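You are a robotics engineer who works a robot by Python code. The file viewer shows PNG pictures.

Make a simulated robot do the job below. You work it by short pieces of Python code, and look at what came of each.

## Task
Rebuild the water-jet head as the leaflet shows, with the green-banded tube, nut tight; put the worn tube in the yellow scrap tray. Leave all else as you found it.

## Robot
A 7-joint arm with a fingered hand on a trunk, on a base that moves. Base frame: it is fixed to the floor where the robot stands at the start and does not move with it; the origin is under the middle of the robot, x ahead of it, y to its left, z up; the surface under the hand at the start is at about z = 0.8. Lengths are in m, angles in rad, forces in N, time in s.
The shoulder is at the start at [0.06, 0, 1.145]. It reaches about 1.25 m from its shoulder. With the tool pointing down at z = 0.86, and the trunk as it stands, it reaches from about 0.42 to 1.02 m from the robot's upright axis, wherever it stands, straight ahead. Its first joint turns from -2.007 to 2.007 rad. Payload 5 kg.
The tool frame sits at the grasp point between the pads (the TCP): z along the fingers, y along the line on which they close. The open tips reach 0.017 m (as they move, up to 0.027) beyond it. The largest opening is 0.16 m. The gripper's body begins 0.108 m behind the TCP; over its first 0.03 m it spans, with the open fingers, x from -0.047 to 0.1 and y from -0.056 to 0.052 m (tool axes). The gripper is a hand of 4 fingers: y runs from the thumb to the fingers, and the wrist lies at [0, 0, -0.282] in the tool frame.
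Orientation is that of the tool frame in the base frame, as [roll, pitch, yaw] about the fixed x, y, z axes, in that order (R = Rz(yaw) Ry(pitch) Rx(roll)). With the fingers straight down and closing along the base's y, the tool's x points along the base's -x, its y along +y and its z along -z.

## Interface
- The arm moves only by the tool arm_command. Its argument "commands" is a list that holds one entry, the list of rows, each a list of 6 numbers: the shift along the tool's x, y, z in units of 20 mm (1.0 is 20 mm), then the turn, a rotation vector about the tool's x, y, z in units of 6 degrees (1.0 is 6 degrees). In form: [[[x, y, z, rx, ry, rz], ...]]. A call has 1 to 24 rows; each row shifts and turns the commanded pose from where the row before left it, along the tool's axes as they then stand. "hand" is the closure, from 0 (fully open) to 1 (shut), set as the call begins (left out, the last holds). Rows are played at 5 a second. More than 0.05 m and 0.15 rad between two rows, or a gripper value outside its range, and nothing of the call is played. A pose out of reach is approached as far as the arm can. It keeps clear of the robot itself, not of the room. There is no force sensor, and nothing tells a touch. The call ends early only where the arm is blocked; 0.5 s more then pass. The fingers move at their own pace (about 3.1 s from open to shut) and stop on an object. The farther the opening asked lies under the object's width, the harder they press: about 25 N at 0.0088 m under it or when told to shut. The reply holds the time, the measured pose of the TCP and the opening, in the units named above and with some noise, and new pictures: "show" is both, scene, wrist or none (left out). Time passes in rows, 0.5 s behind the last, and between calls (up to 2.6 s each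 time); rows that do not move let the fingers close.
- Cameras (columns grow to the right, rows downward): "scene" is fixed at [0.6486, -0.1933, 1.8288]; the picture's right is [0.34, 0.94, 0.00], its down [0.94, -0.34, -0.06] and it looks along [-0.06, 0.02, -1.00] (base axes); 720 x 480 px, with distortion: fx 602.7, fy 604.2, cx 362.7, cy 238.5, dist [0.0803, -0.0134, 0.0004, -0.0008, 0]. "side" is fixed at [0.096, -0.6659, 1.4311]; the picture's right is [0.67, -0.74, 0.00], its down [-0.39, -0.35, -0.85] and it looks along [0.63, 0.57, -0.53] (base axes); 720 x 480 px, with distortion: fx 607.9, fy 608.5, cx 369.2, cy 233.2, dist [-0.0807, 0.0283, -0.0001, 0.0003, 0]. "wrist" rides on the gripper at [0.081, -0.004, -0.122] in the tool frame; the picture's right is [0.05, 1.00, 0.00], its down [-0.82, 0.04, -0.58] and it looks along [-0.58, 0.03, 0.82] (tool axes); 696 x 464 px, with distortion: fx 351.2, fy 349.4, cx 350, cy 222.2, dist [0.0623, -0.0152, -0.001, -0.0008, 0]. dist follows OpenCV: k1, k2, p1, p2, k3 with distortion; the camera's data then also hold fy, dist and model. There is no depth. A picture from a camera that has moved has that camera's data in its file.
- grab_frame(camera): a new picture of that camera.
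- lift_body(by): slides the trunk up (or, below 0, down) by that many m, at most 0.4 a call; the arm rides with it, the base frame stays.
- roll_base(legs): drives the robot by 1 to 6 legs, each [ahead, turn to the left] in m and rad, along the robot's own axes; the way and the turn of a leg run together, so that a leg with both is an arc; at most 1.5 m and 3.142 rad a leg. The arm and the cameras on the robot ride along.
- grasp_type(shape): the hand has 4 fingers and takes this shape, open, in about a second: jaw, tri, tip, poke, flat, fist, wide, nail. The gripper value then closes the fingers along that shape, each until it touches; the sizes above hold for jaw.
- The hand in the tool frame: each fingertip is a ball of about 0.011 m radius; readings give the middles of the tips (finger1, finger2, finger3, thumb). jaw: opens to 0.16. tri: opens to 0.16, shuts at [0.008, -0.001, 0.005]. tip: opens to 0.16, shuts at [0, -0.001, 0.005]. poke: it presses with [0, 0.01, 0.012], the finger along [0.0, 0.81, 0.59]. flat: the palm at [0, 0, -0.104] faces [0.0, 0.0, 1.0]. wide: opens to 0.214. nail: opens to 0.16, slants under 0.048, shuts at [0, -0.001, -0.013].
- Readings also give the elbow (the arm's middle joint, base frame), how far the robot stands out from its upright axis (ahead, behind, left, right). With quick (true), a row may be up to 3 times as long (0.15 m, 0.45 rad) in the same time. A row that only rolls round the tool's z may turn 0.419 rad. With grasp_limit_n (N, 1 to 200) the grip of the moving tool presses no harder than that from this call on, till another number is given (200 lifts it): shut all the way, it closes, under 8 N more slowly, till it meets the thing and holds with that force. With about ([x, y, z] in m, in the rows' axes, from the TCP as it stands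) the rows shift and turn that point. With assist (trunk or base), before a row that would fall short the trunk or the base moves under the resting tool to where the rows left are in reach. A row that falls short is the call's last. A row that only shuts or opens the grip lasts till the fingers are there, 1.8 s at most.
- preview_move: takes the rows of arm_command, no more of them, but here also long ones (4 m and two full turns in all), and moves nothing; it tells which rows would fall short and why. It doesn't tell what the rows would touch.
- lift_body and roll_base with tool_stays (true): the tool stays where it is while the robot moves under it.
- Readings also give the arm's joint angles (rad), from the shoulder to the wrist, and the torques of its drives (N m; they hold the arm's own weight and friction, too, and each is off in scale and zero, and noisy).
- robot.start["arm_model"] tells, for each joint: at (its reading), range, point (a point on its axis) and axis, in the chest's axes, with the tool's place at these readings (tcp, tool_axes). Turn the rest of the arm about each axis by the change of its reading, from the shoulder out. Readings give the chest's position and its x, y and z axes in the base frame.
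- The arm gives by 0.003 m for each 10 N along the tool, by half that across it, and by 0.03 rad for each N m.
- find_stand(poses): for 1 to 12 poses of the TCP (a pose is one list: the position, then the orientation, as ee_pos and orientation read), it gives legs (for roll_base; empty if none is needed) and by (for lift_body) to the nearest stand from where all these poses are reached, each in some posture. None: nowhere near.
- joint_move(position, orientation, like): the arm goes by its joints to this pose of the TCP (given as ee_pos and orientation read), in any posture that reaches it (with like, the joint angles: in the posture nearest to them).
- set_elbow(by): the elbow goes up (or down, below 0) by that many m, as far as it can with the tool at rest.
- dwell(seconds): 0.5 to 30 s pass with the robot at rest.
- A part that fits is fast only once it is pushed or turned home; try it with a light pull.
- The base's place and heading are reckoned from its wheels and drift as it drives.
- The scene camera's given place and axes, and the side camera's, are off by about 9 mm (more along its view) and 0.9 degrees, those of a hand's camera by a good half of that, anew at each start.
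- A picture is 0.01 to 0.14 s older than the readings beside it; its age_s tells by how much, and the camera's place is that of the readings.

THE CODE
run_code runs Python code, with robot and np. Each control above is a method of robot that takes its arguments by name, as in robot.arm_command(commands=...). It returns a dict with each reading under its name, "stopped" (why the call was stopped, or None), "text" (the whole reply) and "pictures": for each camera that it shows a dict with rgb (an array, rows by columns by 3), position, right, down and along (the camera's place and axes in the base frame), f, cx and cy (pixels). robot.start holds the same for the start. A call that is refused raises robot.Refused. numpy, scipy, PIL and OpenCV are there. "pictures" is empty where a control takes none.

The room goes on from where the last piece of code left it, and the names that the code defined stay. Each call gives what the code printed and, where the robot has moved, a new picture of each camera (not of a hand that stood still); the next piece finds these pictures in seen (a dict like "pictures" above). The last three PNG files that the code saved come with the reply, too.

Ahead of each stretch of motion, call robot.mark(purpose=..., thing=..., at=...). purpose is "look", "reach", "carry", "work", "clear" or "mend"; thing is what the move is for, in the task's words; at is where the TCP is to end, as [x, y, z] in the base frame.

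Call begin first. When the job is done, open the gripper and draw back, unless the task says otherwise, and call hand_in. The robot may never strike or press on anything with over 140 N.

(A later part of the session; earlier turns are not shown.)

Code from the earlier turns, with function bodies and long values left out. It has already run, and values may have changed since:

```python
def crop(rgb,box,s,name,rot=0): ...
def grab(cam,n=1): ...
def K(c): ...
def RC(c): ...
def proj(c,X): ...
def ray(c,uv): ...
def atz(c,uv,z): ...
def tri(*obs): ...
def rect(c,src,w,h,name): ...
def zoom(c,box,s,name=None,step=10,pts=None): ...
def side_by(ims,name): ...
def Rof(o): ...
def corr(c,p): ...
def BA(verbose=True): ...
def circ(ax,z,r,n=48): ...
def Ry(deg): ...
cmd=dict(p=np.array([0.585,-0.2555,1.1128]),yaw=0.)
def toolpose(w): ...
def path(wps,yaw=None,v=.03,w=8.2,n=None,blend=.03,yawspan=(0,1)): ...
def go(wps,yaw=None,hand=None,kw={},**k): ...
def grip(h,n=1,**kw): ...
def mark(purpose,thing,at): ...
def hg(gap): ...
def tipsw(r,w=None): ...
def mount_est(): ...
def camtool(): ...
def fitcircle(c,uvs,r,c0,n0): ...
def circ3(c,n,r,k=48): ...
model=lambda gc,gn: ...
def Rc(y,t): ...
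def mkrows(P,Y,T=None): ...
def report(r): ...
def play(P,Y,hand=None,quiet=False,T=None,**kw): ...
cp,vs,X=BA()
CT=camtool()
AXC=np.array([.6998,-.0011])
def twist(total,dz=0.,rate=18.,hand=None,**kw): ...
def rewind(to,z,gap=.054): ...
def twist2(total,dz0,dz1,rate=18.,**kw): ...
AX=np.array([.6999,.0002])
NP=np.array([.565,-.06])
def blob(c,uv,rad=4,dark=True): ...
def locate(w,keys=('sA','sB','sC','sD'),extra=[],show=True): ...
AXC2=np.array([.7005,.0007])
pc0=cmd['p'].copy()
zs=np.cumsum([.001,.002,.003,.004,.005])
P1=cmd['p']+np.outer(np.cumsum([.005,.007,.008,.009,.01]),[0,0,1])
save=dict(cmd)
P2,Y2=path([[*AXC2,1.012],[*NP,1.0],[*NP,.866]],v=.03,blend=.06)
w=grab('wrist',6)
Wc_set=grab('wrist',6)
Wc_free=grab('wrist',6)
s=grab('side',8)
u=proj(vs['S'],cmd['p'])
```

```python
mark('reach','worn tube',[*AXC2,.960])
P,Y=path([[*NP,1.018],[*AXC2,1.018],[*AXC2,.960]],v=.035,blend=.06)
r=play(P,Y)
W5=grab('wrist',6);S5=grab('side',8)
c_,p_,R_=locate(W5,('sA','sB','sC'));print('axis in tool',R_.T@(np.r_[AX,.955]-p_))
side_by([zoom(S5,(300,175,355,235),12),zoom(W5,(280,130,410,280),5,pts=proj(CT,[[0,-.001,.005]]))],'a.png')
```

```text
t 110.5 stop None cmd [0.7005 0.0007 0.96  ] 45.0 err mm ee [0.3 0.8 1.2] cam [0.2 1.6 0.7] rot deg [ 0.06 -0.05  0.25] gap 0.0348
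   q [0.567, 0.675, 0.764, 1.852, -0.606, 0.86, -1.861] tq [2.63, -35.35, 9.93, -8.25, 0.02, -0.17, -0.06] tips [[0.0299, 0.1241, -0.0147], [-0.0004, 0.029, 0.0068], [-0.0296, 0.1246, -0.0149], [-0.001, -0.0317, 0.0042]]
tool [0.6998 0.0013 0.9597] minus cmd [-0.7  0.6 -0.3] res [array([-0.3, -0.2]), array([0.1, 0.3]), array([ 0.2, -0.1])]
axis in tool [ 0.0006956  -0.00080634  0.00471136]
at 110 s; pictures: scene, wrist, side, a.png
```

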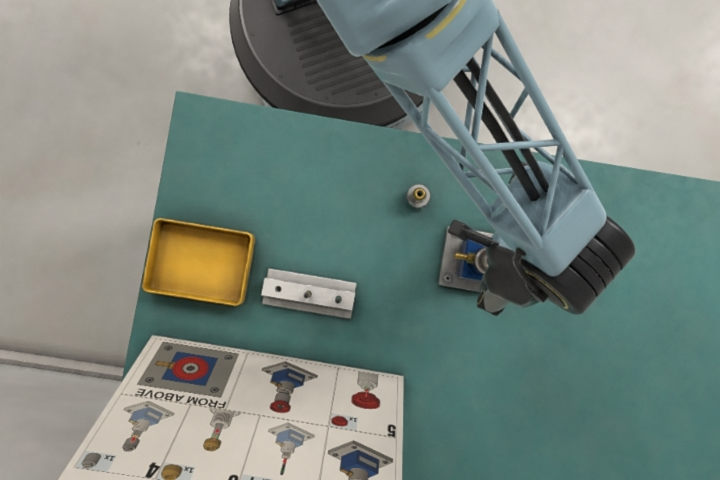

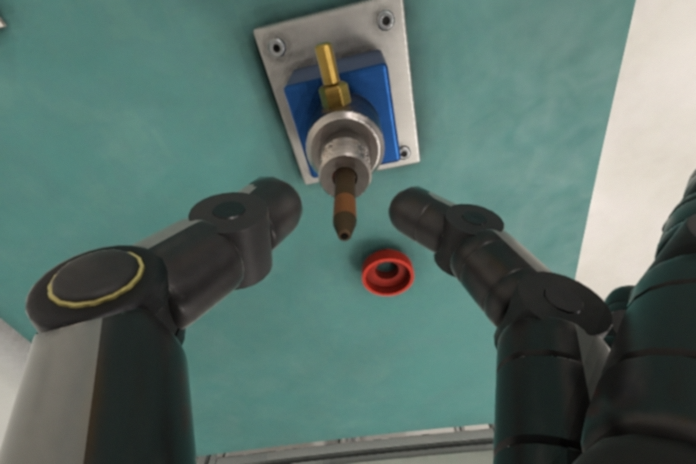

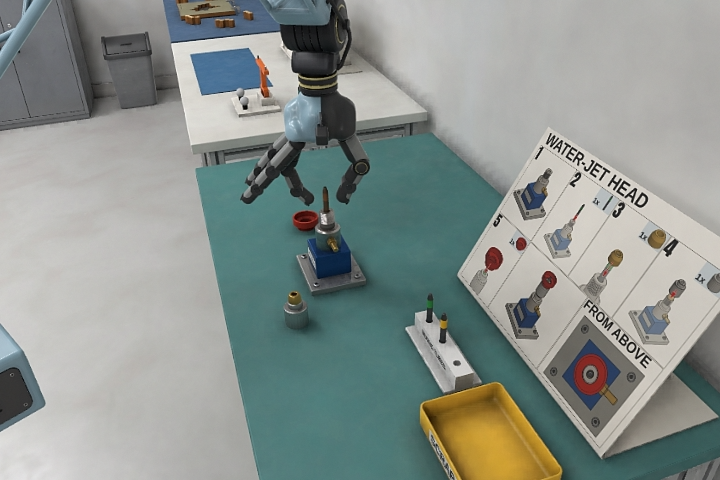

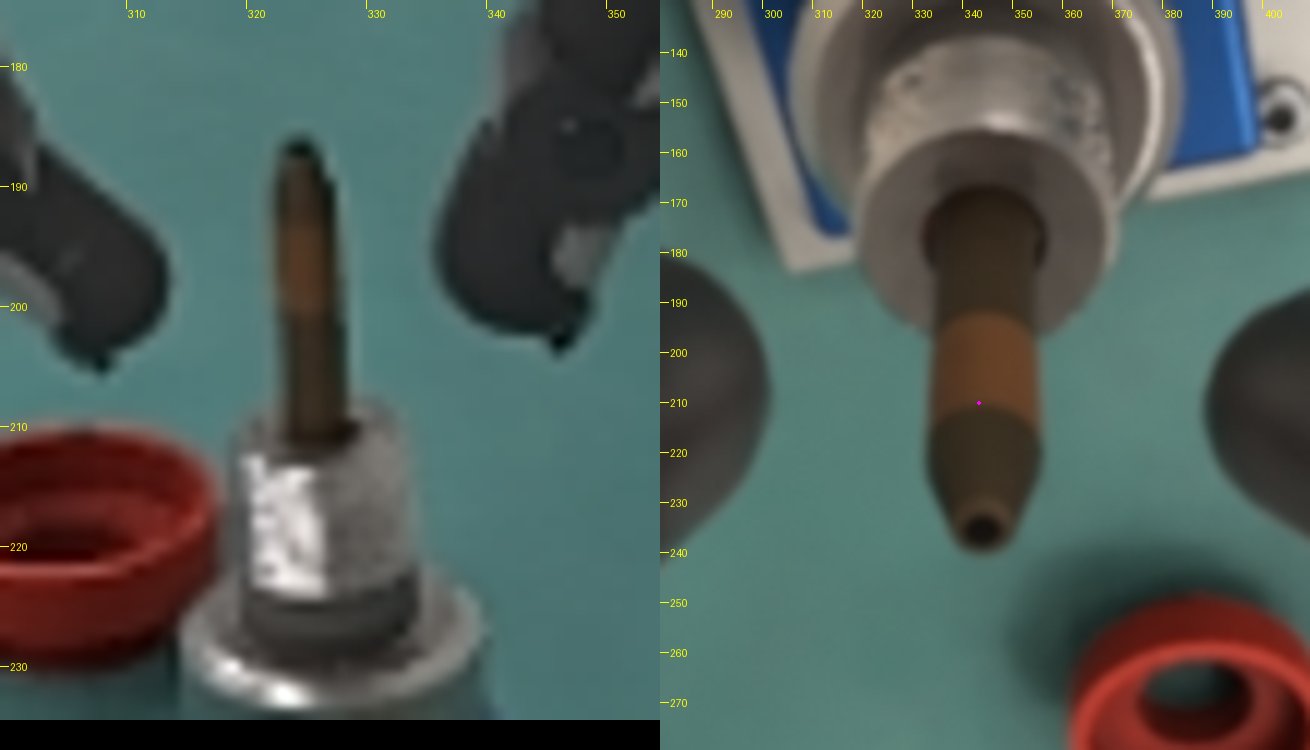

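```python
r=grip(1.0,n=3,grasp_limit_n=12)
Wt0=grab('wrist',6);pt0=cmd['p'].copy()
TR=np.array([.548,-.448])
mark('carry','worn tube',[*TR,.85])
zs=np.cumsum([.002,.004,.006,.008,.009,.009,.008,.004])
r=play(pt0+np.outer(zs,[0,0,1]),np.full(len(zs),cmd['yaw']))
W6=grab('wrist',6);S6=grab('side',10)
side_by([zoom(S6,(300,150,355,235),10),zoom(Wt0,(300,110,390,260),5),zoom(W6,(300,110,390,260),5)],'a.png')
```

```text
t 112.8 stop None cmd [0.7005 0.0007 0.96  ] 45.0 err mm ee [0.4 1.1 0.7] cam [-1.1  0.8  0.7] rot deg [ 0.06 -0.02  0.21] gap 0.0051
   q [0.567, 0.675, 0.764, 1.854, -0.607, 0.859, -1.861] tq [2.52, -35.62, 9.96, -8.52, -0.02, -0.1, -0.23] tips [[0.0299, 0.1033, 0.0003], [-0.0007, 0.011, 0.0059], [-0.0299, 0.1037, 0.0003], [-0.0002, -0.0163, 0.0036]]
t 114.9 stop None cmd [0.7005 0.0007 1.01  ] 45.0 err mm ee [ 1.2 -0.1  0.4] cam [-0.6  1.4  1. ] rot deg [ 0.13 -0.1   0.2 ] gap 0.005
   q [0.602, 0.616, 0.812, 1.826, -0.546, 0.935, -1.908] tq [2.44, -34.28, 9.8, -9.67, 0.11, -0.08, -0.19] tips [[0.0299, 0.0932, 0.0033], [-0.0007, 0.011, 0.0059], [-0.0304, 0.0952, 0.0052], [-0.0002, -0.0163, 0.0036]]
at 115 s; pictures: scene, wrist, side, a.png
```

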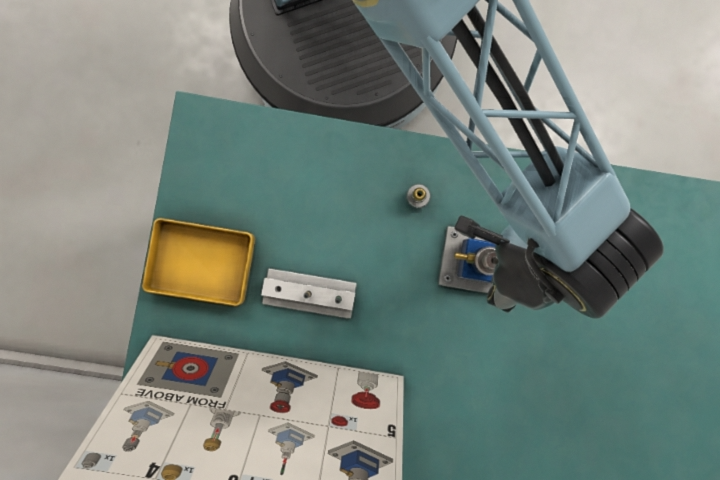

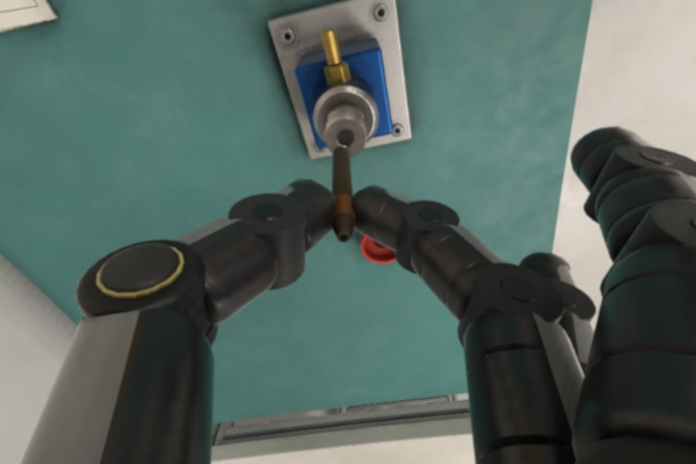

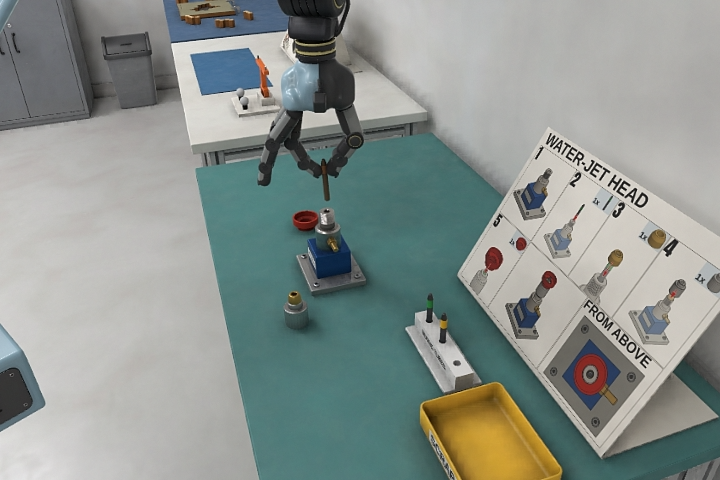

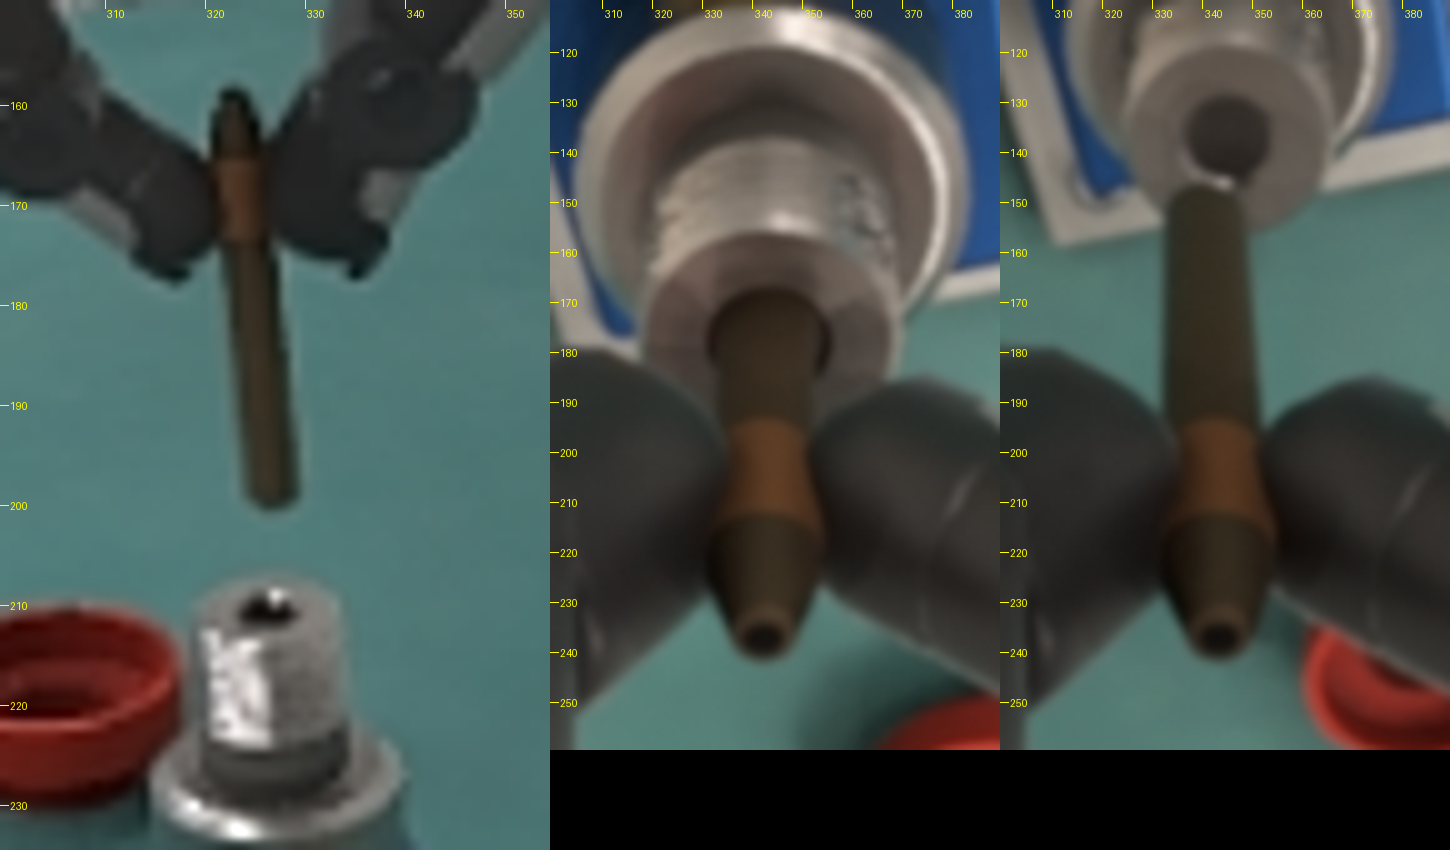

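```python
for a,b in [((421.5,404),(253.5,234.5)),((497.5,382.5),(243.5,304)),((561.5,469),(143.5,289))]:
    print(tri((vs['S'],np.array(a)),(vs['C'],np.array(b))))
ux=np.array([-.485,-.875,0]);uy=np.array([-.875,.485,0])
cs=[atz(vs['C'],uv,.828) for uv in [(255,233),(244,306),(142,291),(154,218)]];tc=np.mean(cs,0);print(tc,[( (c-tc)@ux,(c-tc)@uy) for c in cs])
tilt=np.array([0,np.radians(40),0]);R_=Rc(61,tilt);print('tool z',R_[:,2],'ux',R_[:,2]@ux)
foot=R_@np.array([0,-.002,.061]);print(foot)
zoom(S6,(410,370,575,480),7,'a.png')
```

```text
(array([ 0.53784162, -0.33841863,  0.83071522]), [array([-1.5, -0. ]), array([-0.7,  1. ])])
(array([ 0.63929129, -0.39061011,  0.827926  ]), [array([-1.4,  0.1]), array([-0.7,  1. ])])
(array([ 0.56224791, -0.52875164,  0.83833027]), [array([-0.1,  0. ]), array([-0.,  0.])])
[ 0.5493811  -0.43477377  0.828     ] [(-0.08097007910223099, 0.06159102037398268), (-0.08449229659963753, -0.05857049156108454), (0.0811657550675009, -0.06127194178857139), (0.08429662063436744, 0.05825141297567336)]
tool z [-0.31162962 -0.56219471 -0.76604444] ux 0.6430607362910873
[-0.01726017 -0.0352635  -0.04672871]
at 115 s; pictures: a.png
```

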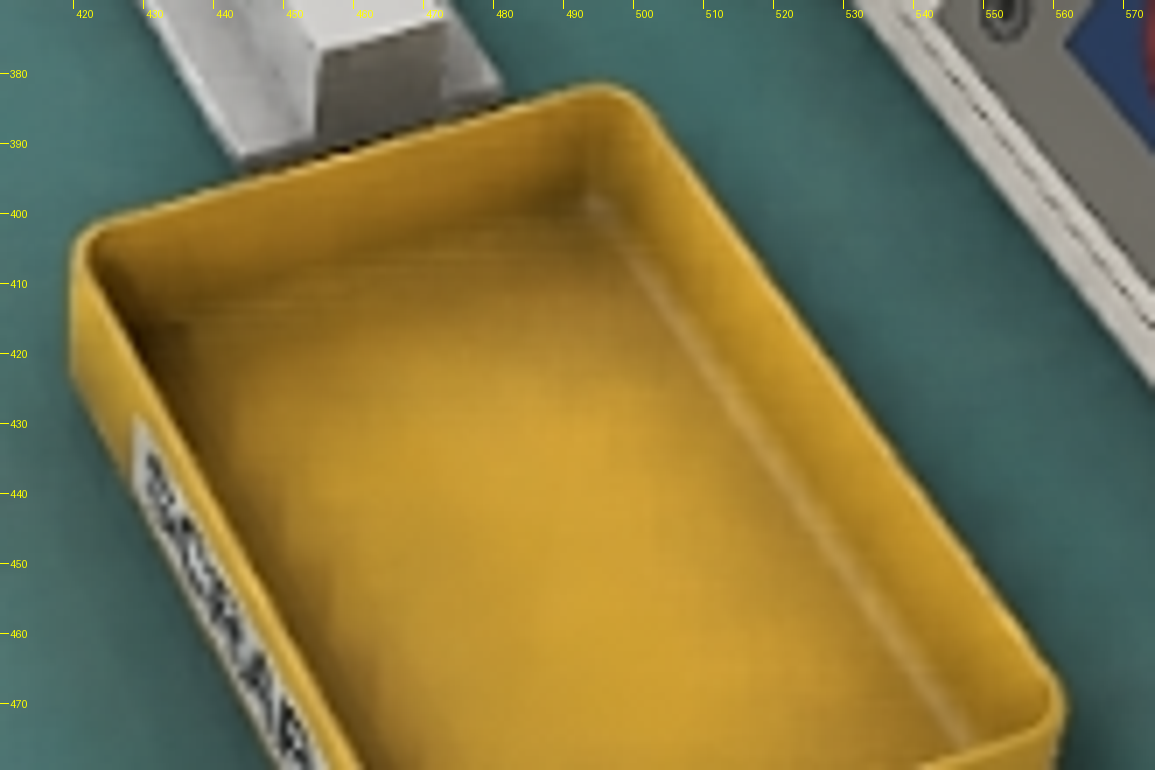

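```python
TR=np.array([.550,-.436])
mark('carry','worn tube',[*TR,.853])
P,Y=path([[.685,-.03,1.02],[*TR,.965],[*TR,.853]],yaw=61,v=.04,blend=.07)
u=np.clip((np.arange(1,len(P)+1)-2)/(len(P)-6),0,1);T=np.outer(u*u*(3-2*u),tilt)
print(len(P),robot.preview_move(commands=[mkrows(P,Y,T)])['text'])
r=play(P,Y,T=T)
s=grab('side',4)
zoom(s,(390,290,590,480),5,'a.png',step=20)
```

```text
16 every row is in reach
fingertips at the last pose, as now bent (base frame): [[0.456, -0.413, 0.87], [0.539, -0.434, 0.849], [0.477, -0.372, 0.831], [0.563, -0.446, 0.851]]
t 118.4 stop None cmd [ 0.55  -0.436  0.853] 61.0 err mm ee [-0.5  0.  -0.1] cam [ 0.7  0.6 -0.9] rot deg [ 0.08 -0.11 -0.04] gap 0.005
   q [0.749, 0.853, 0.391, 1.857, -1.267, 1.065, -2.107] tq [3.01, -42.49, 6.32, -5.17, -0.63, 1.05, -0.27] tips [[0.0299, 0.0932, 0.0033], [-0.0007, 0.011, 0.0059], [-0.0304, 0.0952, 0.0052], [-0.0002, -0.0163, 0.0036]]
at 118 s; pictures: scene, wrist, side, a.png
```

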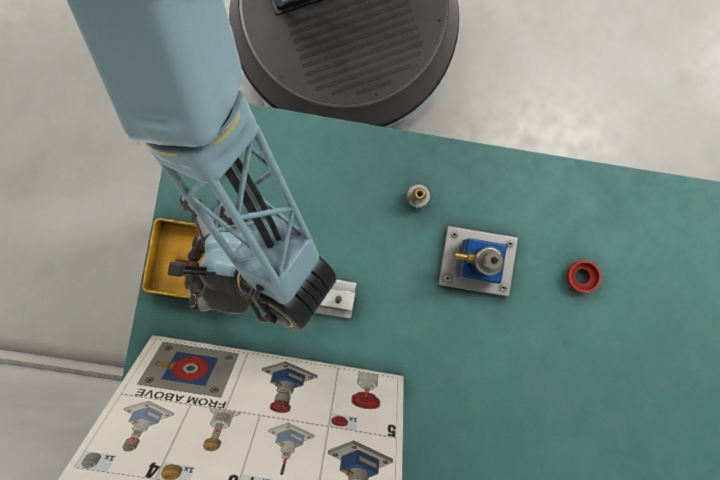

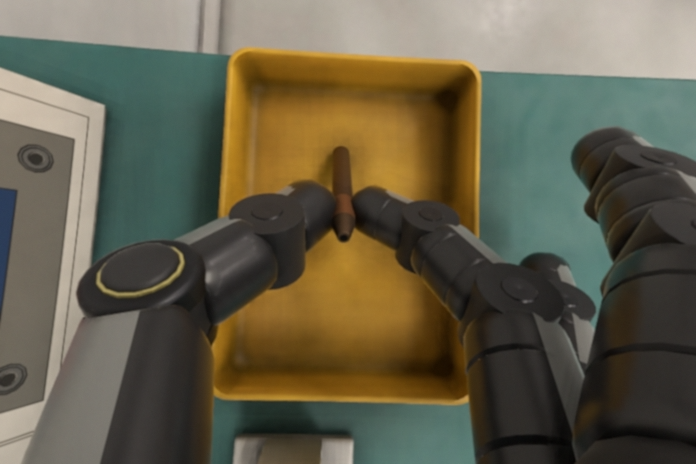

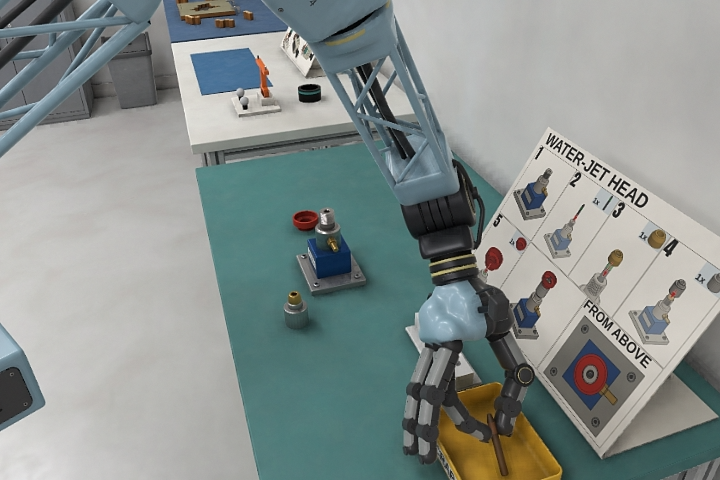

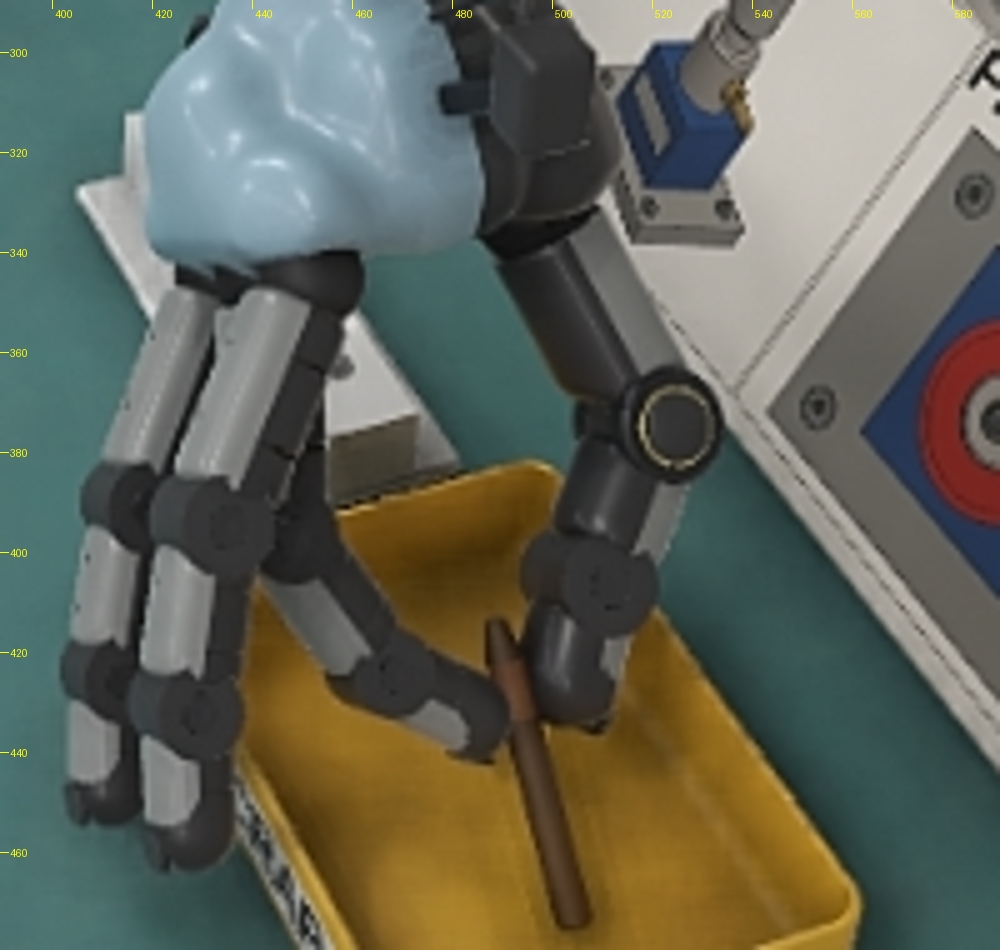

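```python
mark('clear','worn tube',[*TR,.9])
r=grip(hg(.028),n=2)
GT=np.array([.6809,-.2406])
mark('reach','green-banded tube',[*GT,.868])
P,Y=path([[.56,-.42,.93],[*(GT+[0,-.0005]),.925],[*(GT+[0,-.0005]),.885]],yaw=61,v=.03,blend=.045)
u=np.clip((np.arange(1,len(P)+1)-1)/(len(P)-4),0,1);T=np.outer(1-u*u*(3-2*u),tilt)
print(len(P),P.round(3)[:,2])
r=play(P,Y,T=T)
W7=grab('wrist',6);S7=grab('side',8)
side_by([zoom(S7,(400,270,470,350),10),zoom(W7,(280,70,410,260),5,pts=proj(CT,[[0,-.001,z] for z in (.003,.022,.054)]))],'a.png')
```

```text
t 120.2 stop None cmd [ 0.55  -0.436  0.853] 61.0 err mm ee [-0.4  0.5 -0.2] cam [-0.4  1.4  0.4] rot deg [ 0.23 -0.19  0.02] gap 0.0292
   q [0.75, 0.852, 0.391, 1.859, -1.267, 1.063, -2.107] tq [2.75, -41.42, 6.15, -5.87, -0.61, 1.1, -0.14] tips [[0.0301, 0.1245, -0.014], [0.0001, 0.0239, 0.0057], [-0.0298, 0.1238, -0.0144], [0.0004, -0.0265, 0.0033]]
13 [0.862 0.881 0.907 0.925 0.929 0.928 0.928 0.927 0.926 0.925 0.913 0.894 0.885]
t 123.3 stop None cmd [ 0.6809 -0.2411  0.885 ] 61.0 err mm ee [ 0.3 -0.8  0. ] cam [-0.1  1.7  0.7] rot deg [0.07 0.1  0.21] gap 0.0292
   q [0.909, 0.834, 0.75, 1.796, -0.759, 0.826, -2.417] tq [2.9, -39.25, 11.32, -6.59, 0.03, -0.14, -0.17] tips [[0.0305, 0.1238, -0.0144], [0.0001, 0.0239, 0.0057], [-0.0308, 0.1237, -0.0158], [0.0004, -0.0265, 0.0033]]
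at 123 s; pictures: scene, wrist, side, a.png
```

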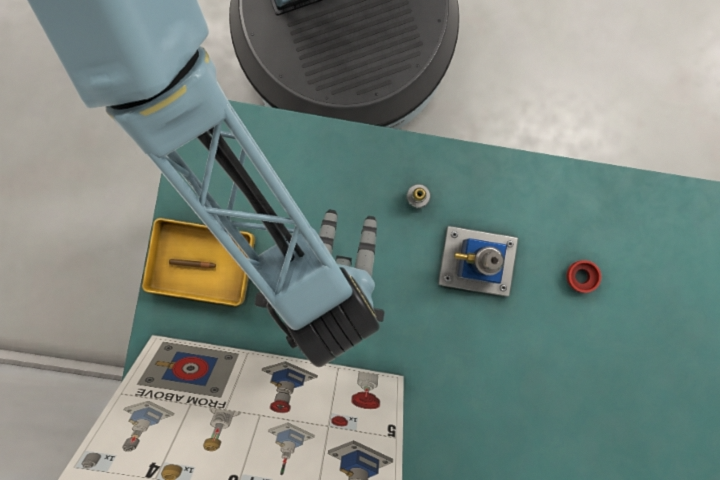

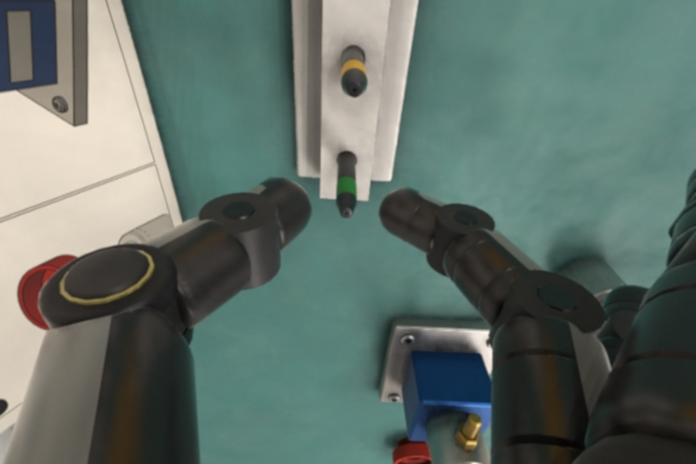

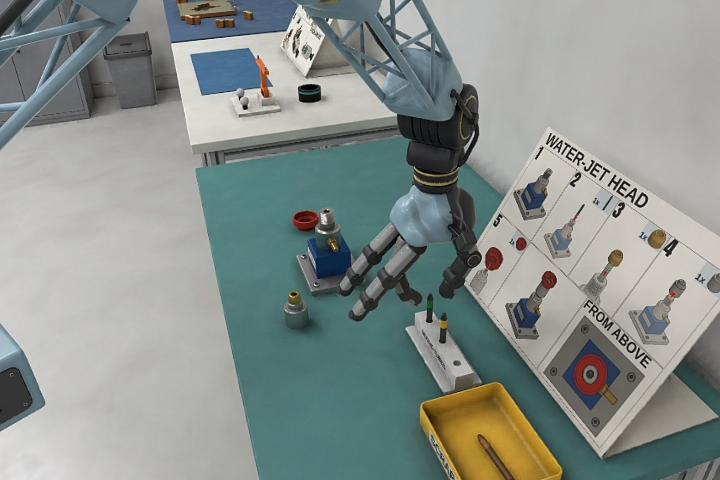

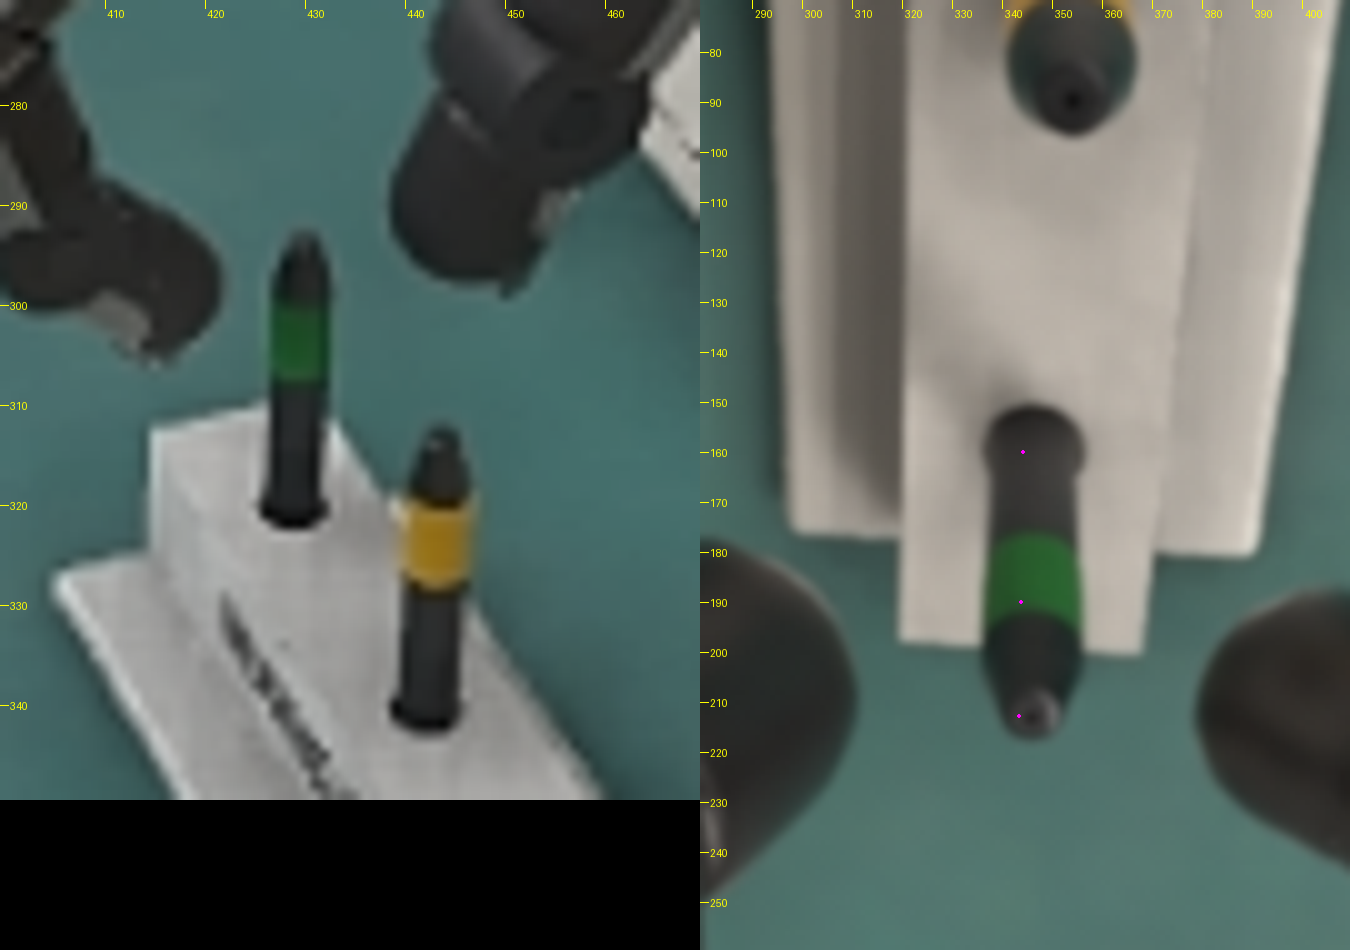

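```python
tg=np.r_[cmd['p'][:2]+.0007*uy[:2],.8675]
r=go([tg],hand=hg(.02),v=.007)
r=grip(1.0,n=3,grasp_limit_n=12)
Wg0=grab('wrist',6)
mark('carry','green-banded tube',[*AXC,.96])
zs=np.cumsum([.002,.004,.006,.008,.01,.01,.008])
r=play(tg+np.outer(zs,[0,0,1]),np.full(len(zs),cmd['yaw']))
W8=grab('wrist',6);S8=grab('side',10)
side_by([zoom(S8,(405,260,460,345),10),zoom(Wg0,(300,110,390,260),5),zoom(W8,(300,110,390,260),5)],'a.png')
```

```text
t 124.4 stop None cmd [ 0.6803 -0.2408  0.8675] 61.0 err mm ee [1.  0.9 1.6] cam [-0.4  1.6  1. ] rot deg [0.05 0.09 0.29] gap 0.0182
   q [0.895, 0.855, 0.73, 1.799, -0.778, 0.801, -2.403] tq [2.46, -39.9, 10.91, -5.95, 0.13, -0.05, -0.08] tips [[0.0297, 0.1253, -0.0153], [-0.0002, 0.0194, 0.0056], [-0.0308, 0.1237, -0.0158], [0.0001, -0.0223, 0.0033]]
t 126.3 stop None cmd [ 0.6803 -0.2408  0.8675] 61.0 err mm ee [1.  0.9 1.5] cam [-0.3  1.6  0.9] rot deg [0.06 0.08 0.28] gap 0.0046
   q [0.895, 0.855, 0.73, 1.799, -0.777, 0.801, -2.403] tq [2.78, -40.31, 10.78, -7.35, 0.0, -0.09, -0.15] tips [[0.03, 0.1027, 0.0004], [-0.0004, 0.014, 0.006], [-0.031, 0.1028, 0.0011], [0.0002, -0.0137, 0.0034]]
t 128.1 stop None cmd [ 0.6803 -0.2408  0.9155] 61.0 err mm ee [-0.1  0.2  1.7] cam [0.1 0.8 2.6] rot deg [0.01 0.   0.3 ] gap 0.0046
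   q [0.935, 0.798, 0.791, 1.794, -0.733, 0.867, -2.435] tq [3.02, -37.68, 11.42, -8.02, 0.09, -0.07, -0.13] tips [[0.0295, 0.096, 0.0038], [-0.0004, 0.014, 0.006], [-0.0298, 0.0962, 0.0052], [0.0002, -0.0137, 0.0034]]
at 128 s; pictures: scene, wrist, side, a.png
```

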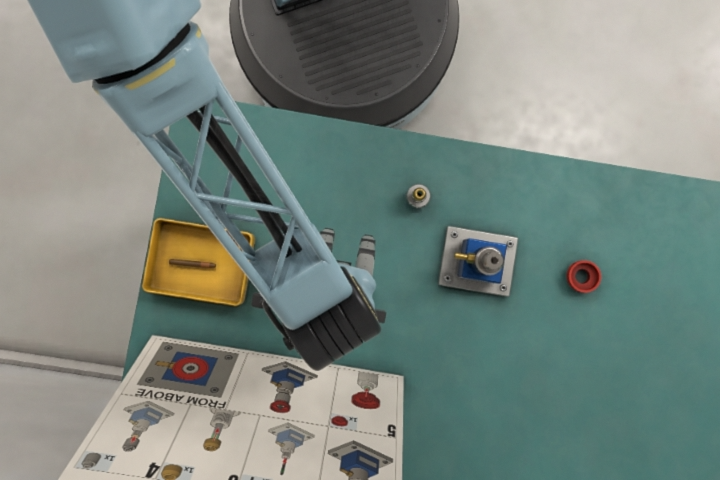

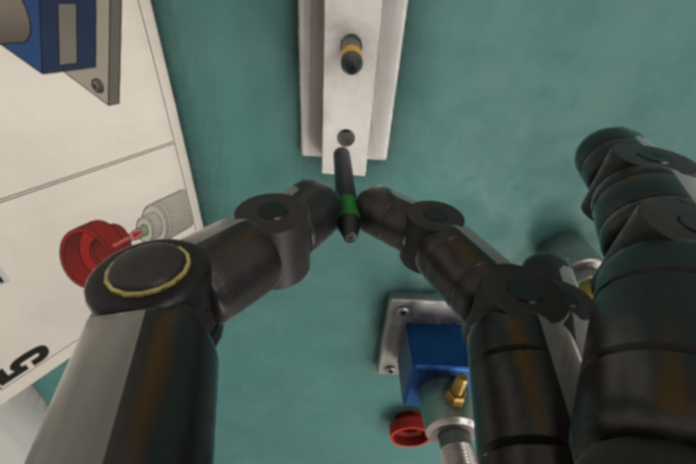

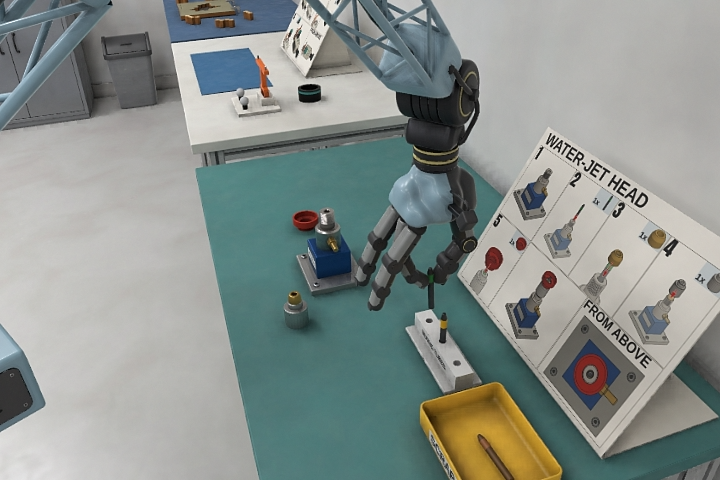

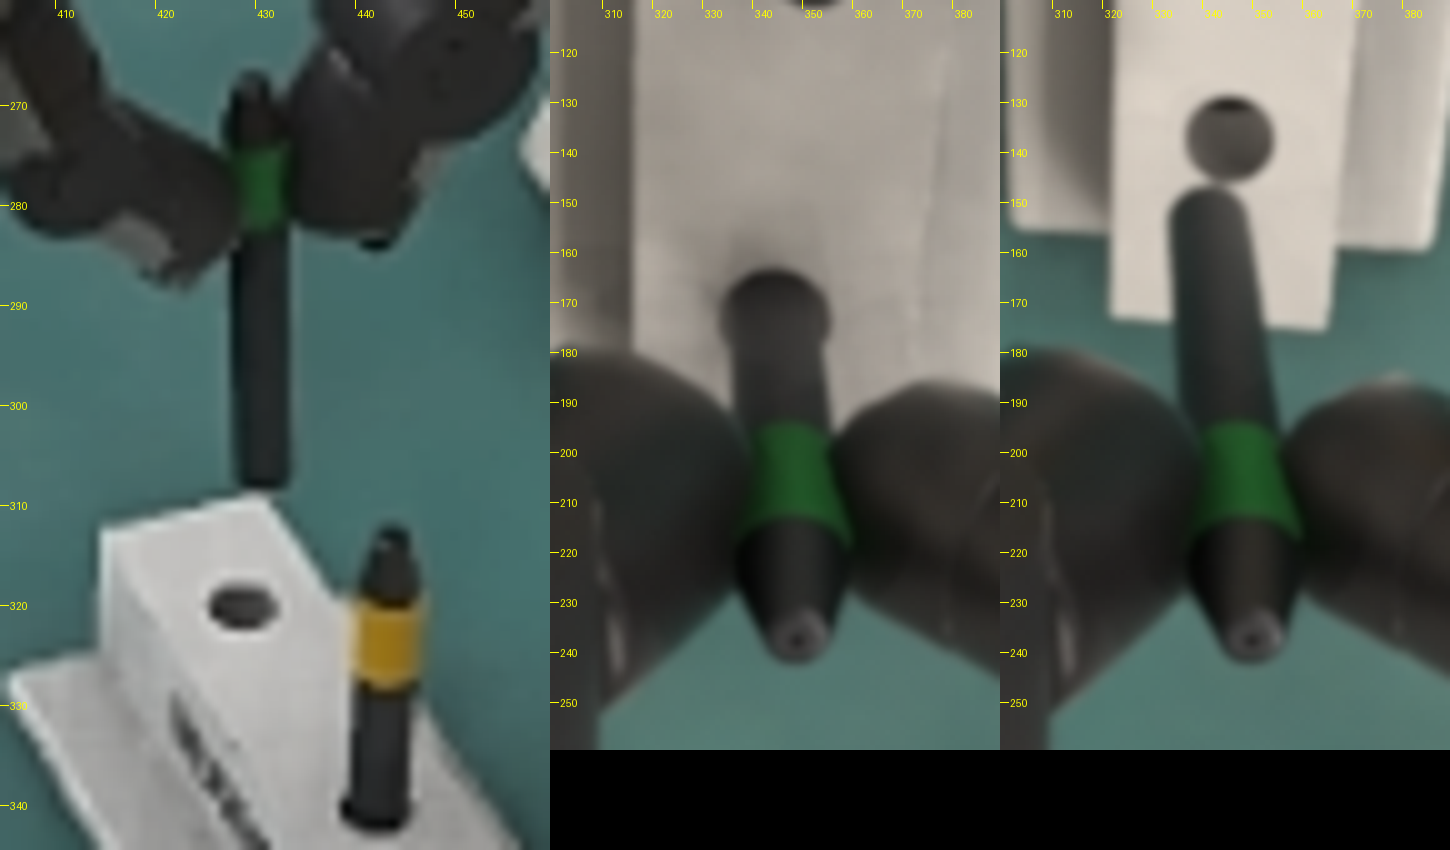

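```python
tipT=atz(CT,(350,237.3),-.0135);footT=atz(CT,(341,154.3),.0625);print(tipT,footT)
d=(footT-tipT)/np.linalg.norm(footT-tipT);axv=np.cross(d,[0,0,1]);tiltG=axv/np.linalg.norm(axv)*np.arccos(d[2]);print(np.degrees(tiltG),Rc(10,tiltG)@d)
# same for the worn tube, as a check on the method (it had come out of the bore)
print('worn',atz(CT,(343.5,237),-.0143),atz(CT,(340.2,153.8),.0617))
yawG=10.
off=Rc(yawG,tiltG)@footT;print(off)
tg=np.r_[AX,.9275+.010]-off-[0,.0008,.0005];print(tg)
P,Y=path([[.682,-.23,1.02],[tg[0],tg[1],1.03],tg],yaw=yawG,v=.035,blend=.06)
u=np.clip((np.arange(1,len(P)+1))/(len(P)-4),0,1);T=np.outer(u,tiltG)
print(P.round(3))
r=play(P,Y,T=T)
W9=grab('wrist',8);S9=grab('side',12)
side_by([zoom(S9,(300,150,355,235),10),zoom(W9,(300,110,390,260),6)],'a.png')
```

```text
[-0.0001024   0.00176576 -0.0135    ] [-0.00069873 -0.00279956  0.0625    ]
[-3.43755041  0.44902087  0.        ] [ 0. -0. -1.]
worn [ 0.00051897 -0.00073343 -0.0143    ] [-0.00006509 -0.00325945  0.0617    ]
[ 0.00003987  0.00097488 -0.06255896]
[ 0.69986013 -0.00157488  0.99955896]
[[ 0.68  -0.24   0.927]
 [ 0.681 -0.237  0.949]
 [ 0.681 -0.232  0.982]
 [ 0.683 -0.214  1.01 ]
 [ 0.686 -0.183  1.021]
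 [ 0.688 -0.149  1.024]
 [ 0.691 -0.116  1.025]
 [ 0.694 -0.082  1.026]
 [ 0.696 -0.049  1.028]
 [ 0.699 -0.015  1.025]
 [ 0.7   -0.002  1.011]
 [ 0.7   -0.002  1.   ]]
t 131.0 stop None cmd [ 0.6999 -0.0016  0.9996] 10.0 err mm ee [-1.3  0.2  0.4] cam [-0.   1.2  0.4] rot deg [-0.04  0.04  0.44] gap 0.0047
   q [0.555, 0.602, 0.707, 1.817, -0.412, 0.901, -1.424] tq [2.85, -34.96, 9.44, -9.95, 0.23, -0.24, -0.14] tips [[0.0295, 0.096, 0.0038], [-0.0004, 0.014, 0.006], [-0.0298, 0.0962, 0.0052], [0.0002, -0.0137, 0.0034]]
at 131 s; pictures: scene, wrist, side, a.png
```

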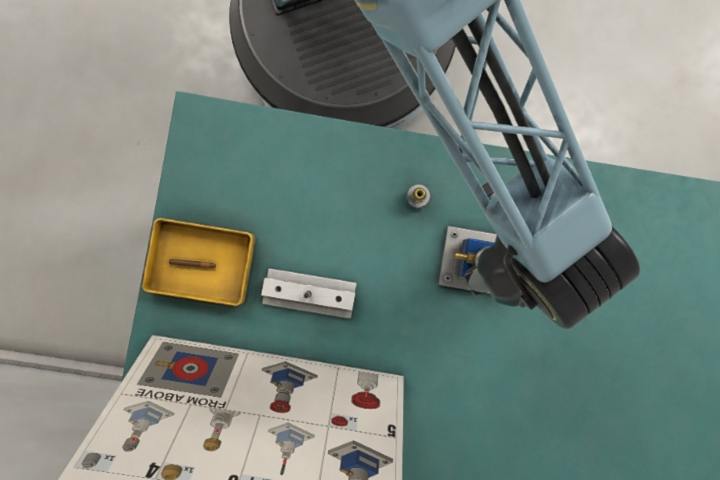

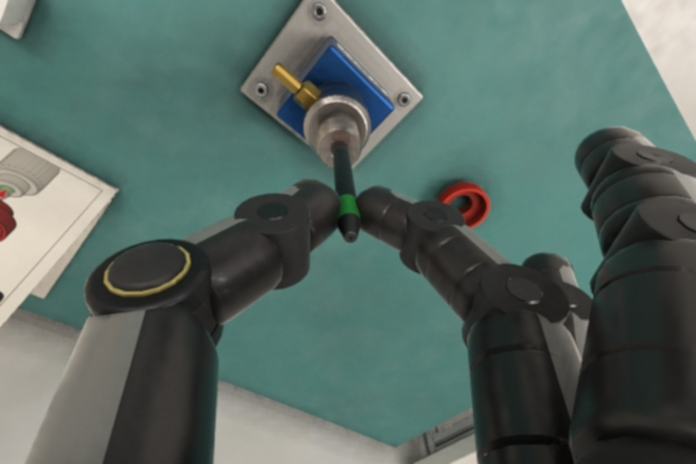

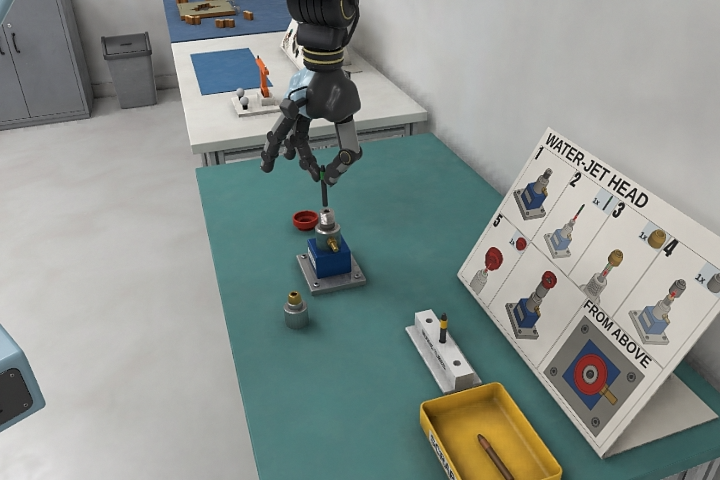

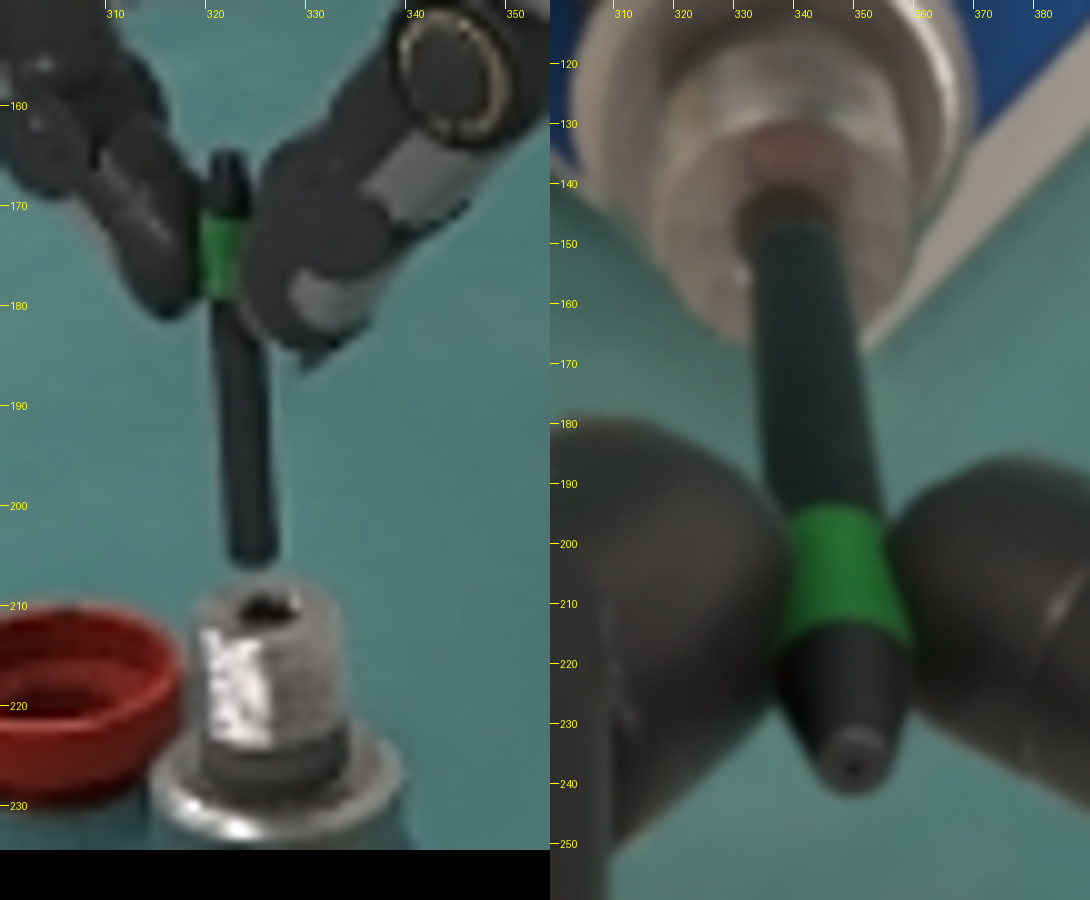

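```python
def darkcentre(c,row,u0,half=6):
    g=c['rgb'][row].astype(float)[:,1];x0=int(round(u0));xs=np.arange(x0-half,x0+half+1);v=g[xs]
    bg=np.linspace(v[0],v[-1],len(v));lo=v.min();wt=np.clip((bg-v)/(bg-lo),0,1);wt[wt<.15]=0
    return (wt*xs).sum()/wt.sum()
def axiscol(row):
    zs=np.linspace(.88,1.05,200);p=proj(vs['S'],np.c_[np.tile(AX,(200,1)),zs]);return np.interp(row,p[::-1,1],p[::-1,0])
print('green',[(row,round(darkcentre(S9,row,axiscol(row)-1)-axiscol(row),2)) for row in range(187,205,2)])
print('worn seated',[(row,round(darkcentre(S5,row,axiscol(row))-axiscol(row),2)) for row in [189,190,191,202,203,204,205,206]])
print('worn lifted',[(row,round(darkcentre(S6,row,axiscol(row))-axiscol(row),2)) for row in range(180,199,3)])
print('bore in side',blob(S9,(326.3,210.7),4),proj(vs['S'],np.r_[AX,.9275]))
c9,p9,R9=locate(W9,('sA','sB','sC','sD'))
print('bore predicted',proj(c9,np.r_[AX,.9275]))
bore=atz(c9,(338.6,148.5),.9275);print('bore',bore)
zf=p9[2]+(R9@footT)[2];foot=atz(c9,(340.7,154.2),zf);print('foot',foot,'diff',(foot-bore)*1000)
print('tri foot',tri((c9,np.array((340.7,154.2))),(vs['S'],np.array((324.8,204.9)))))
print('tri tip',tri((c9,np.array((350,237.3))),(vs['S'],np.array((322.3,165.2)))))
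zoom(W9,(315,125,365,175),16,'a.png',step=5,pts=np.vstack([proj(c9,circ(bore,.9275,.0055,24)),proj(c9,circ(foot,zf,.0047,24))]))
```

```text
green [(187, -1.02), (189, -0.93), (191, -0.96), (193, -0.96), (195, -0.97), (197, -0.96), (199, -0.95), (201, -0.95), (203, -0.9)]
worn seated [(189, -0.01), (190, 0.04), (191, 0.01), (202, 0.1), (203, 0.06), (204, 0.02), (205, -0.01), (206, -0.06)]
worn lifted [(180, 0.63), (183, 0.98), (186, 1.07), (189, 0.99), (192, 1.22), (195, 1.43), (198, 1.4)]
bore in side [326.04050878 210.82040647] [326.05040948 210.43007166]
tool [ 0.6985 -0.0005  0.9992] minus cmd [-1.4  1.  -0.3] res [array([-0.3, -0. ]), array([-0. ,  0.2]), array([0. , 0.1]), array([ 6.1, -3.2])]
bore predicted [339.42265411 150.00763543]
bore [ 0.69909887 -0.00047212  0.9275    ]
foot [0.69839698 0.00019696 0.93667229] diff [-0.70189157  0.66907969  9.17228625]
tri foot (array([ 0.69727705, -0.00024759,  0.9394919 ]), [array([-0.1,  0.1]), array([-0.,  0.])])
tri tip (array([0.69797492, 0.00043828, 1.01321472]), [array([ 0.4, -0.6]), array([ 0.1, -0.1])])
at 131 s; pictures: a.png
```

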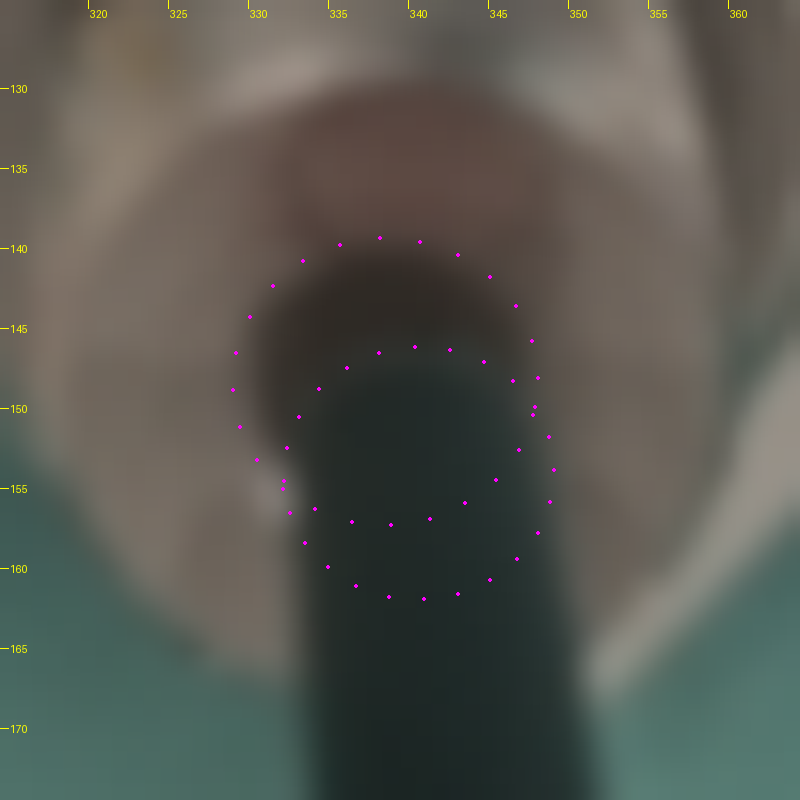

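```python
p0=cmd['p'].copy()
P=p0+np.array([[.0009,-.0003,-.002],[.0016,-.0005,-.005],[.0017,-.0005,-.008]])
r=play(P,np.full(3,cmd['yaw']))
W10=grab('wrist',8);S10=grab('side',12)
print('green',[(row,round(darkcentre(S10,row,axiscol(row))-axiscol(row),2)) for row in range(191,207,2)])
side_by([zoom(S10,(305,180,345,230),16),zoom(W10,(315,125,365,175),16,step=5)],'a.png')
```

```text
t 131.8 stop None cmd [ 0.7016 -0.0021  0.9916] 10.0 err mm ee [-0.7 -0.   0.8] cam [0.  1.5 1.9] rot deg [-0.03  0.05 -0.11] gap 0.0047
   q [0.548, 0.614, 0.696, 1.817, -0.417, 0.89, -1.414] tq [2.38, -34.87, 8.7, -10.22, 0.16, -0.19, -0.15] tips [[0.0295, 0.096, 0.0038], [-0.0004, 0.014, 0.006], [-0.0298, 0.0962, 0.0052], [0.0002, -0.0137, 0.0034]]
green [(191, 0.2), (193, 0.29), (195, 0.28), (197, 0.28), (199, 0.26), (201, 0.19), (203, 0.15), (205, 0.09)]
at 132 s; pictures: scene, wrist, side, a.png
```

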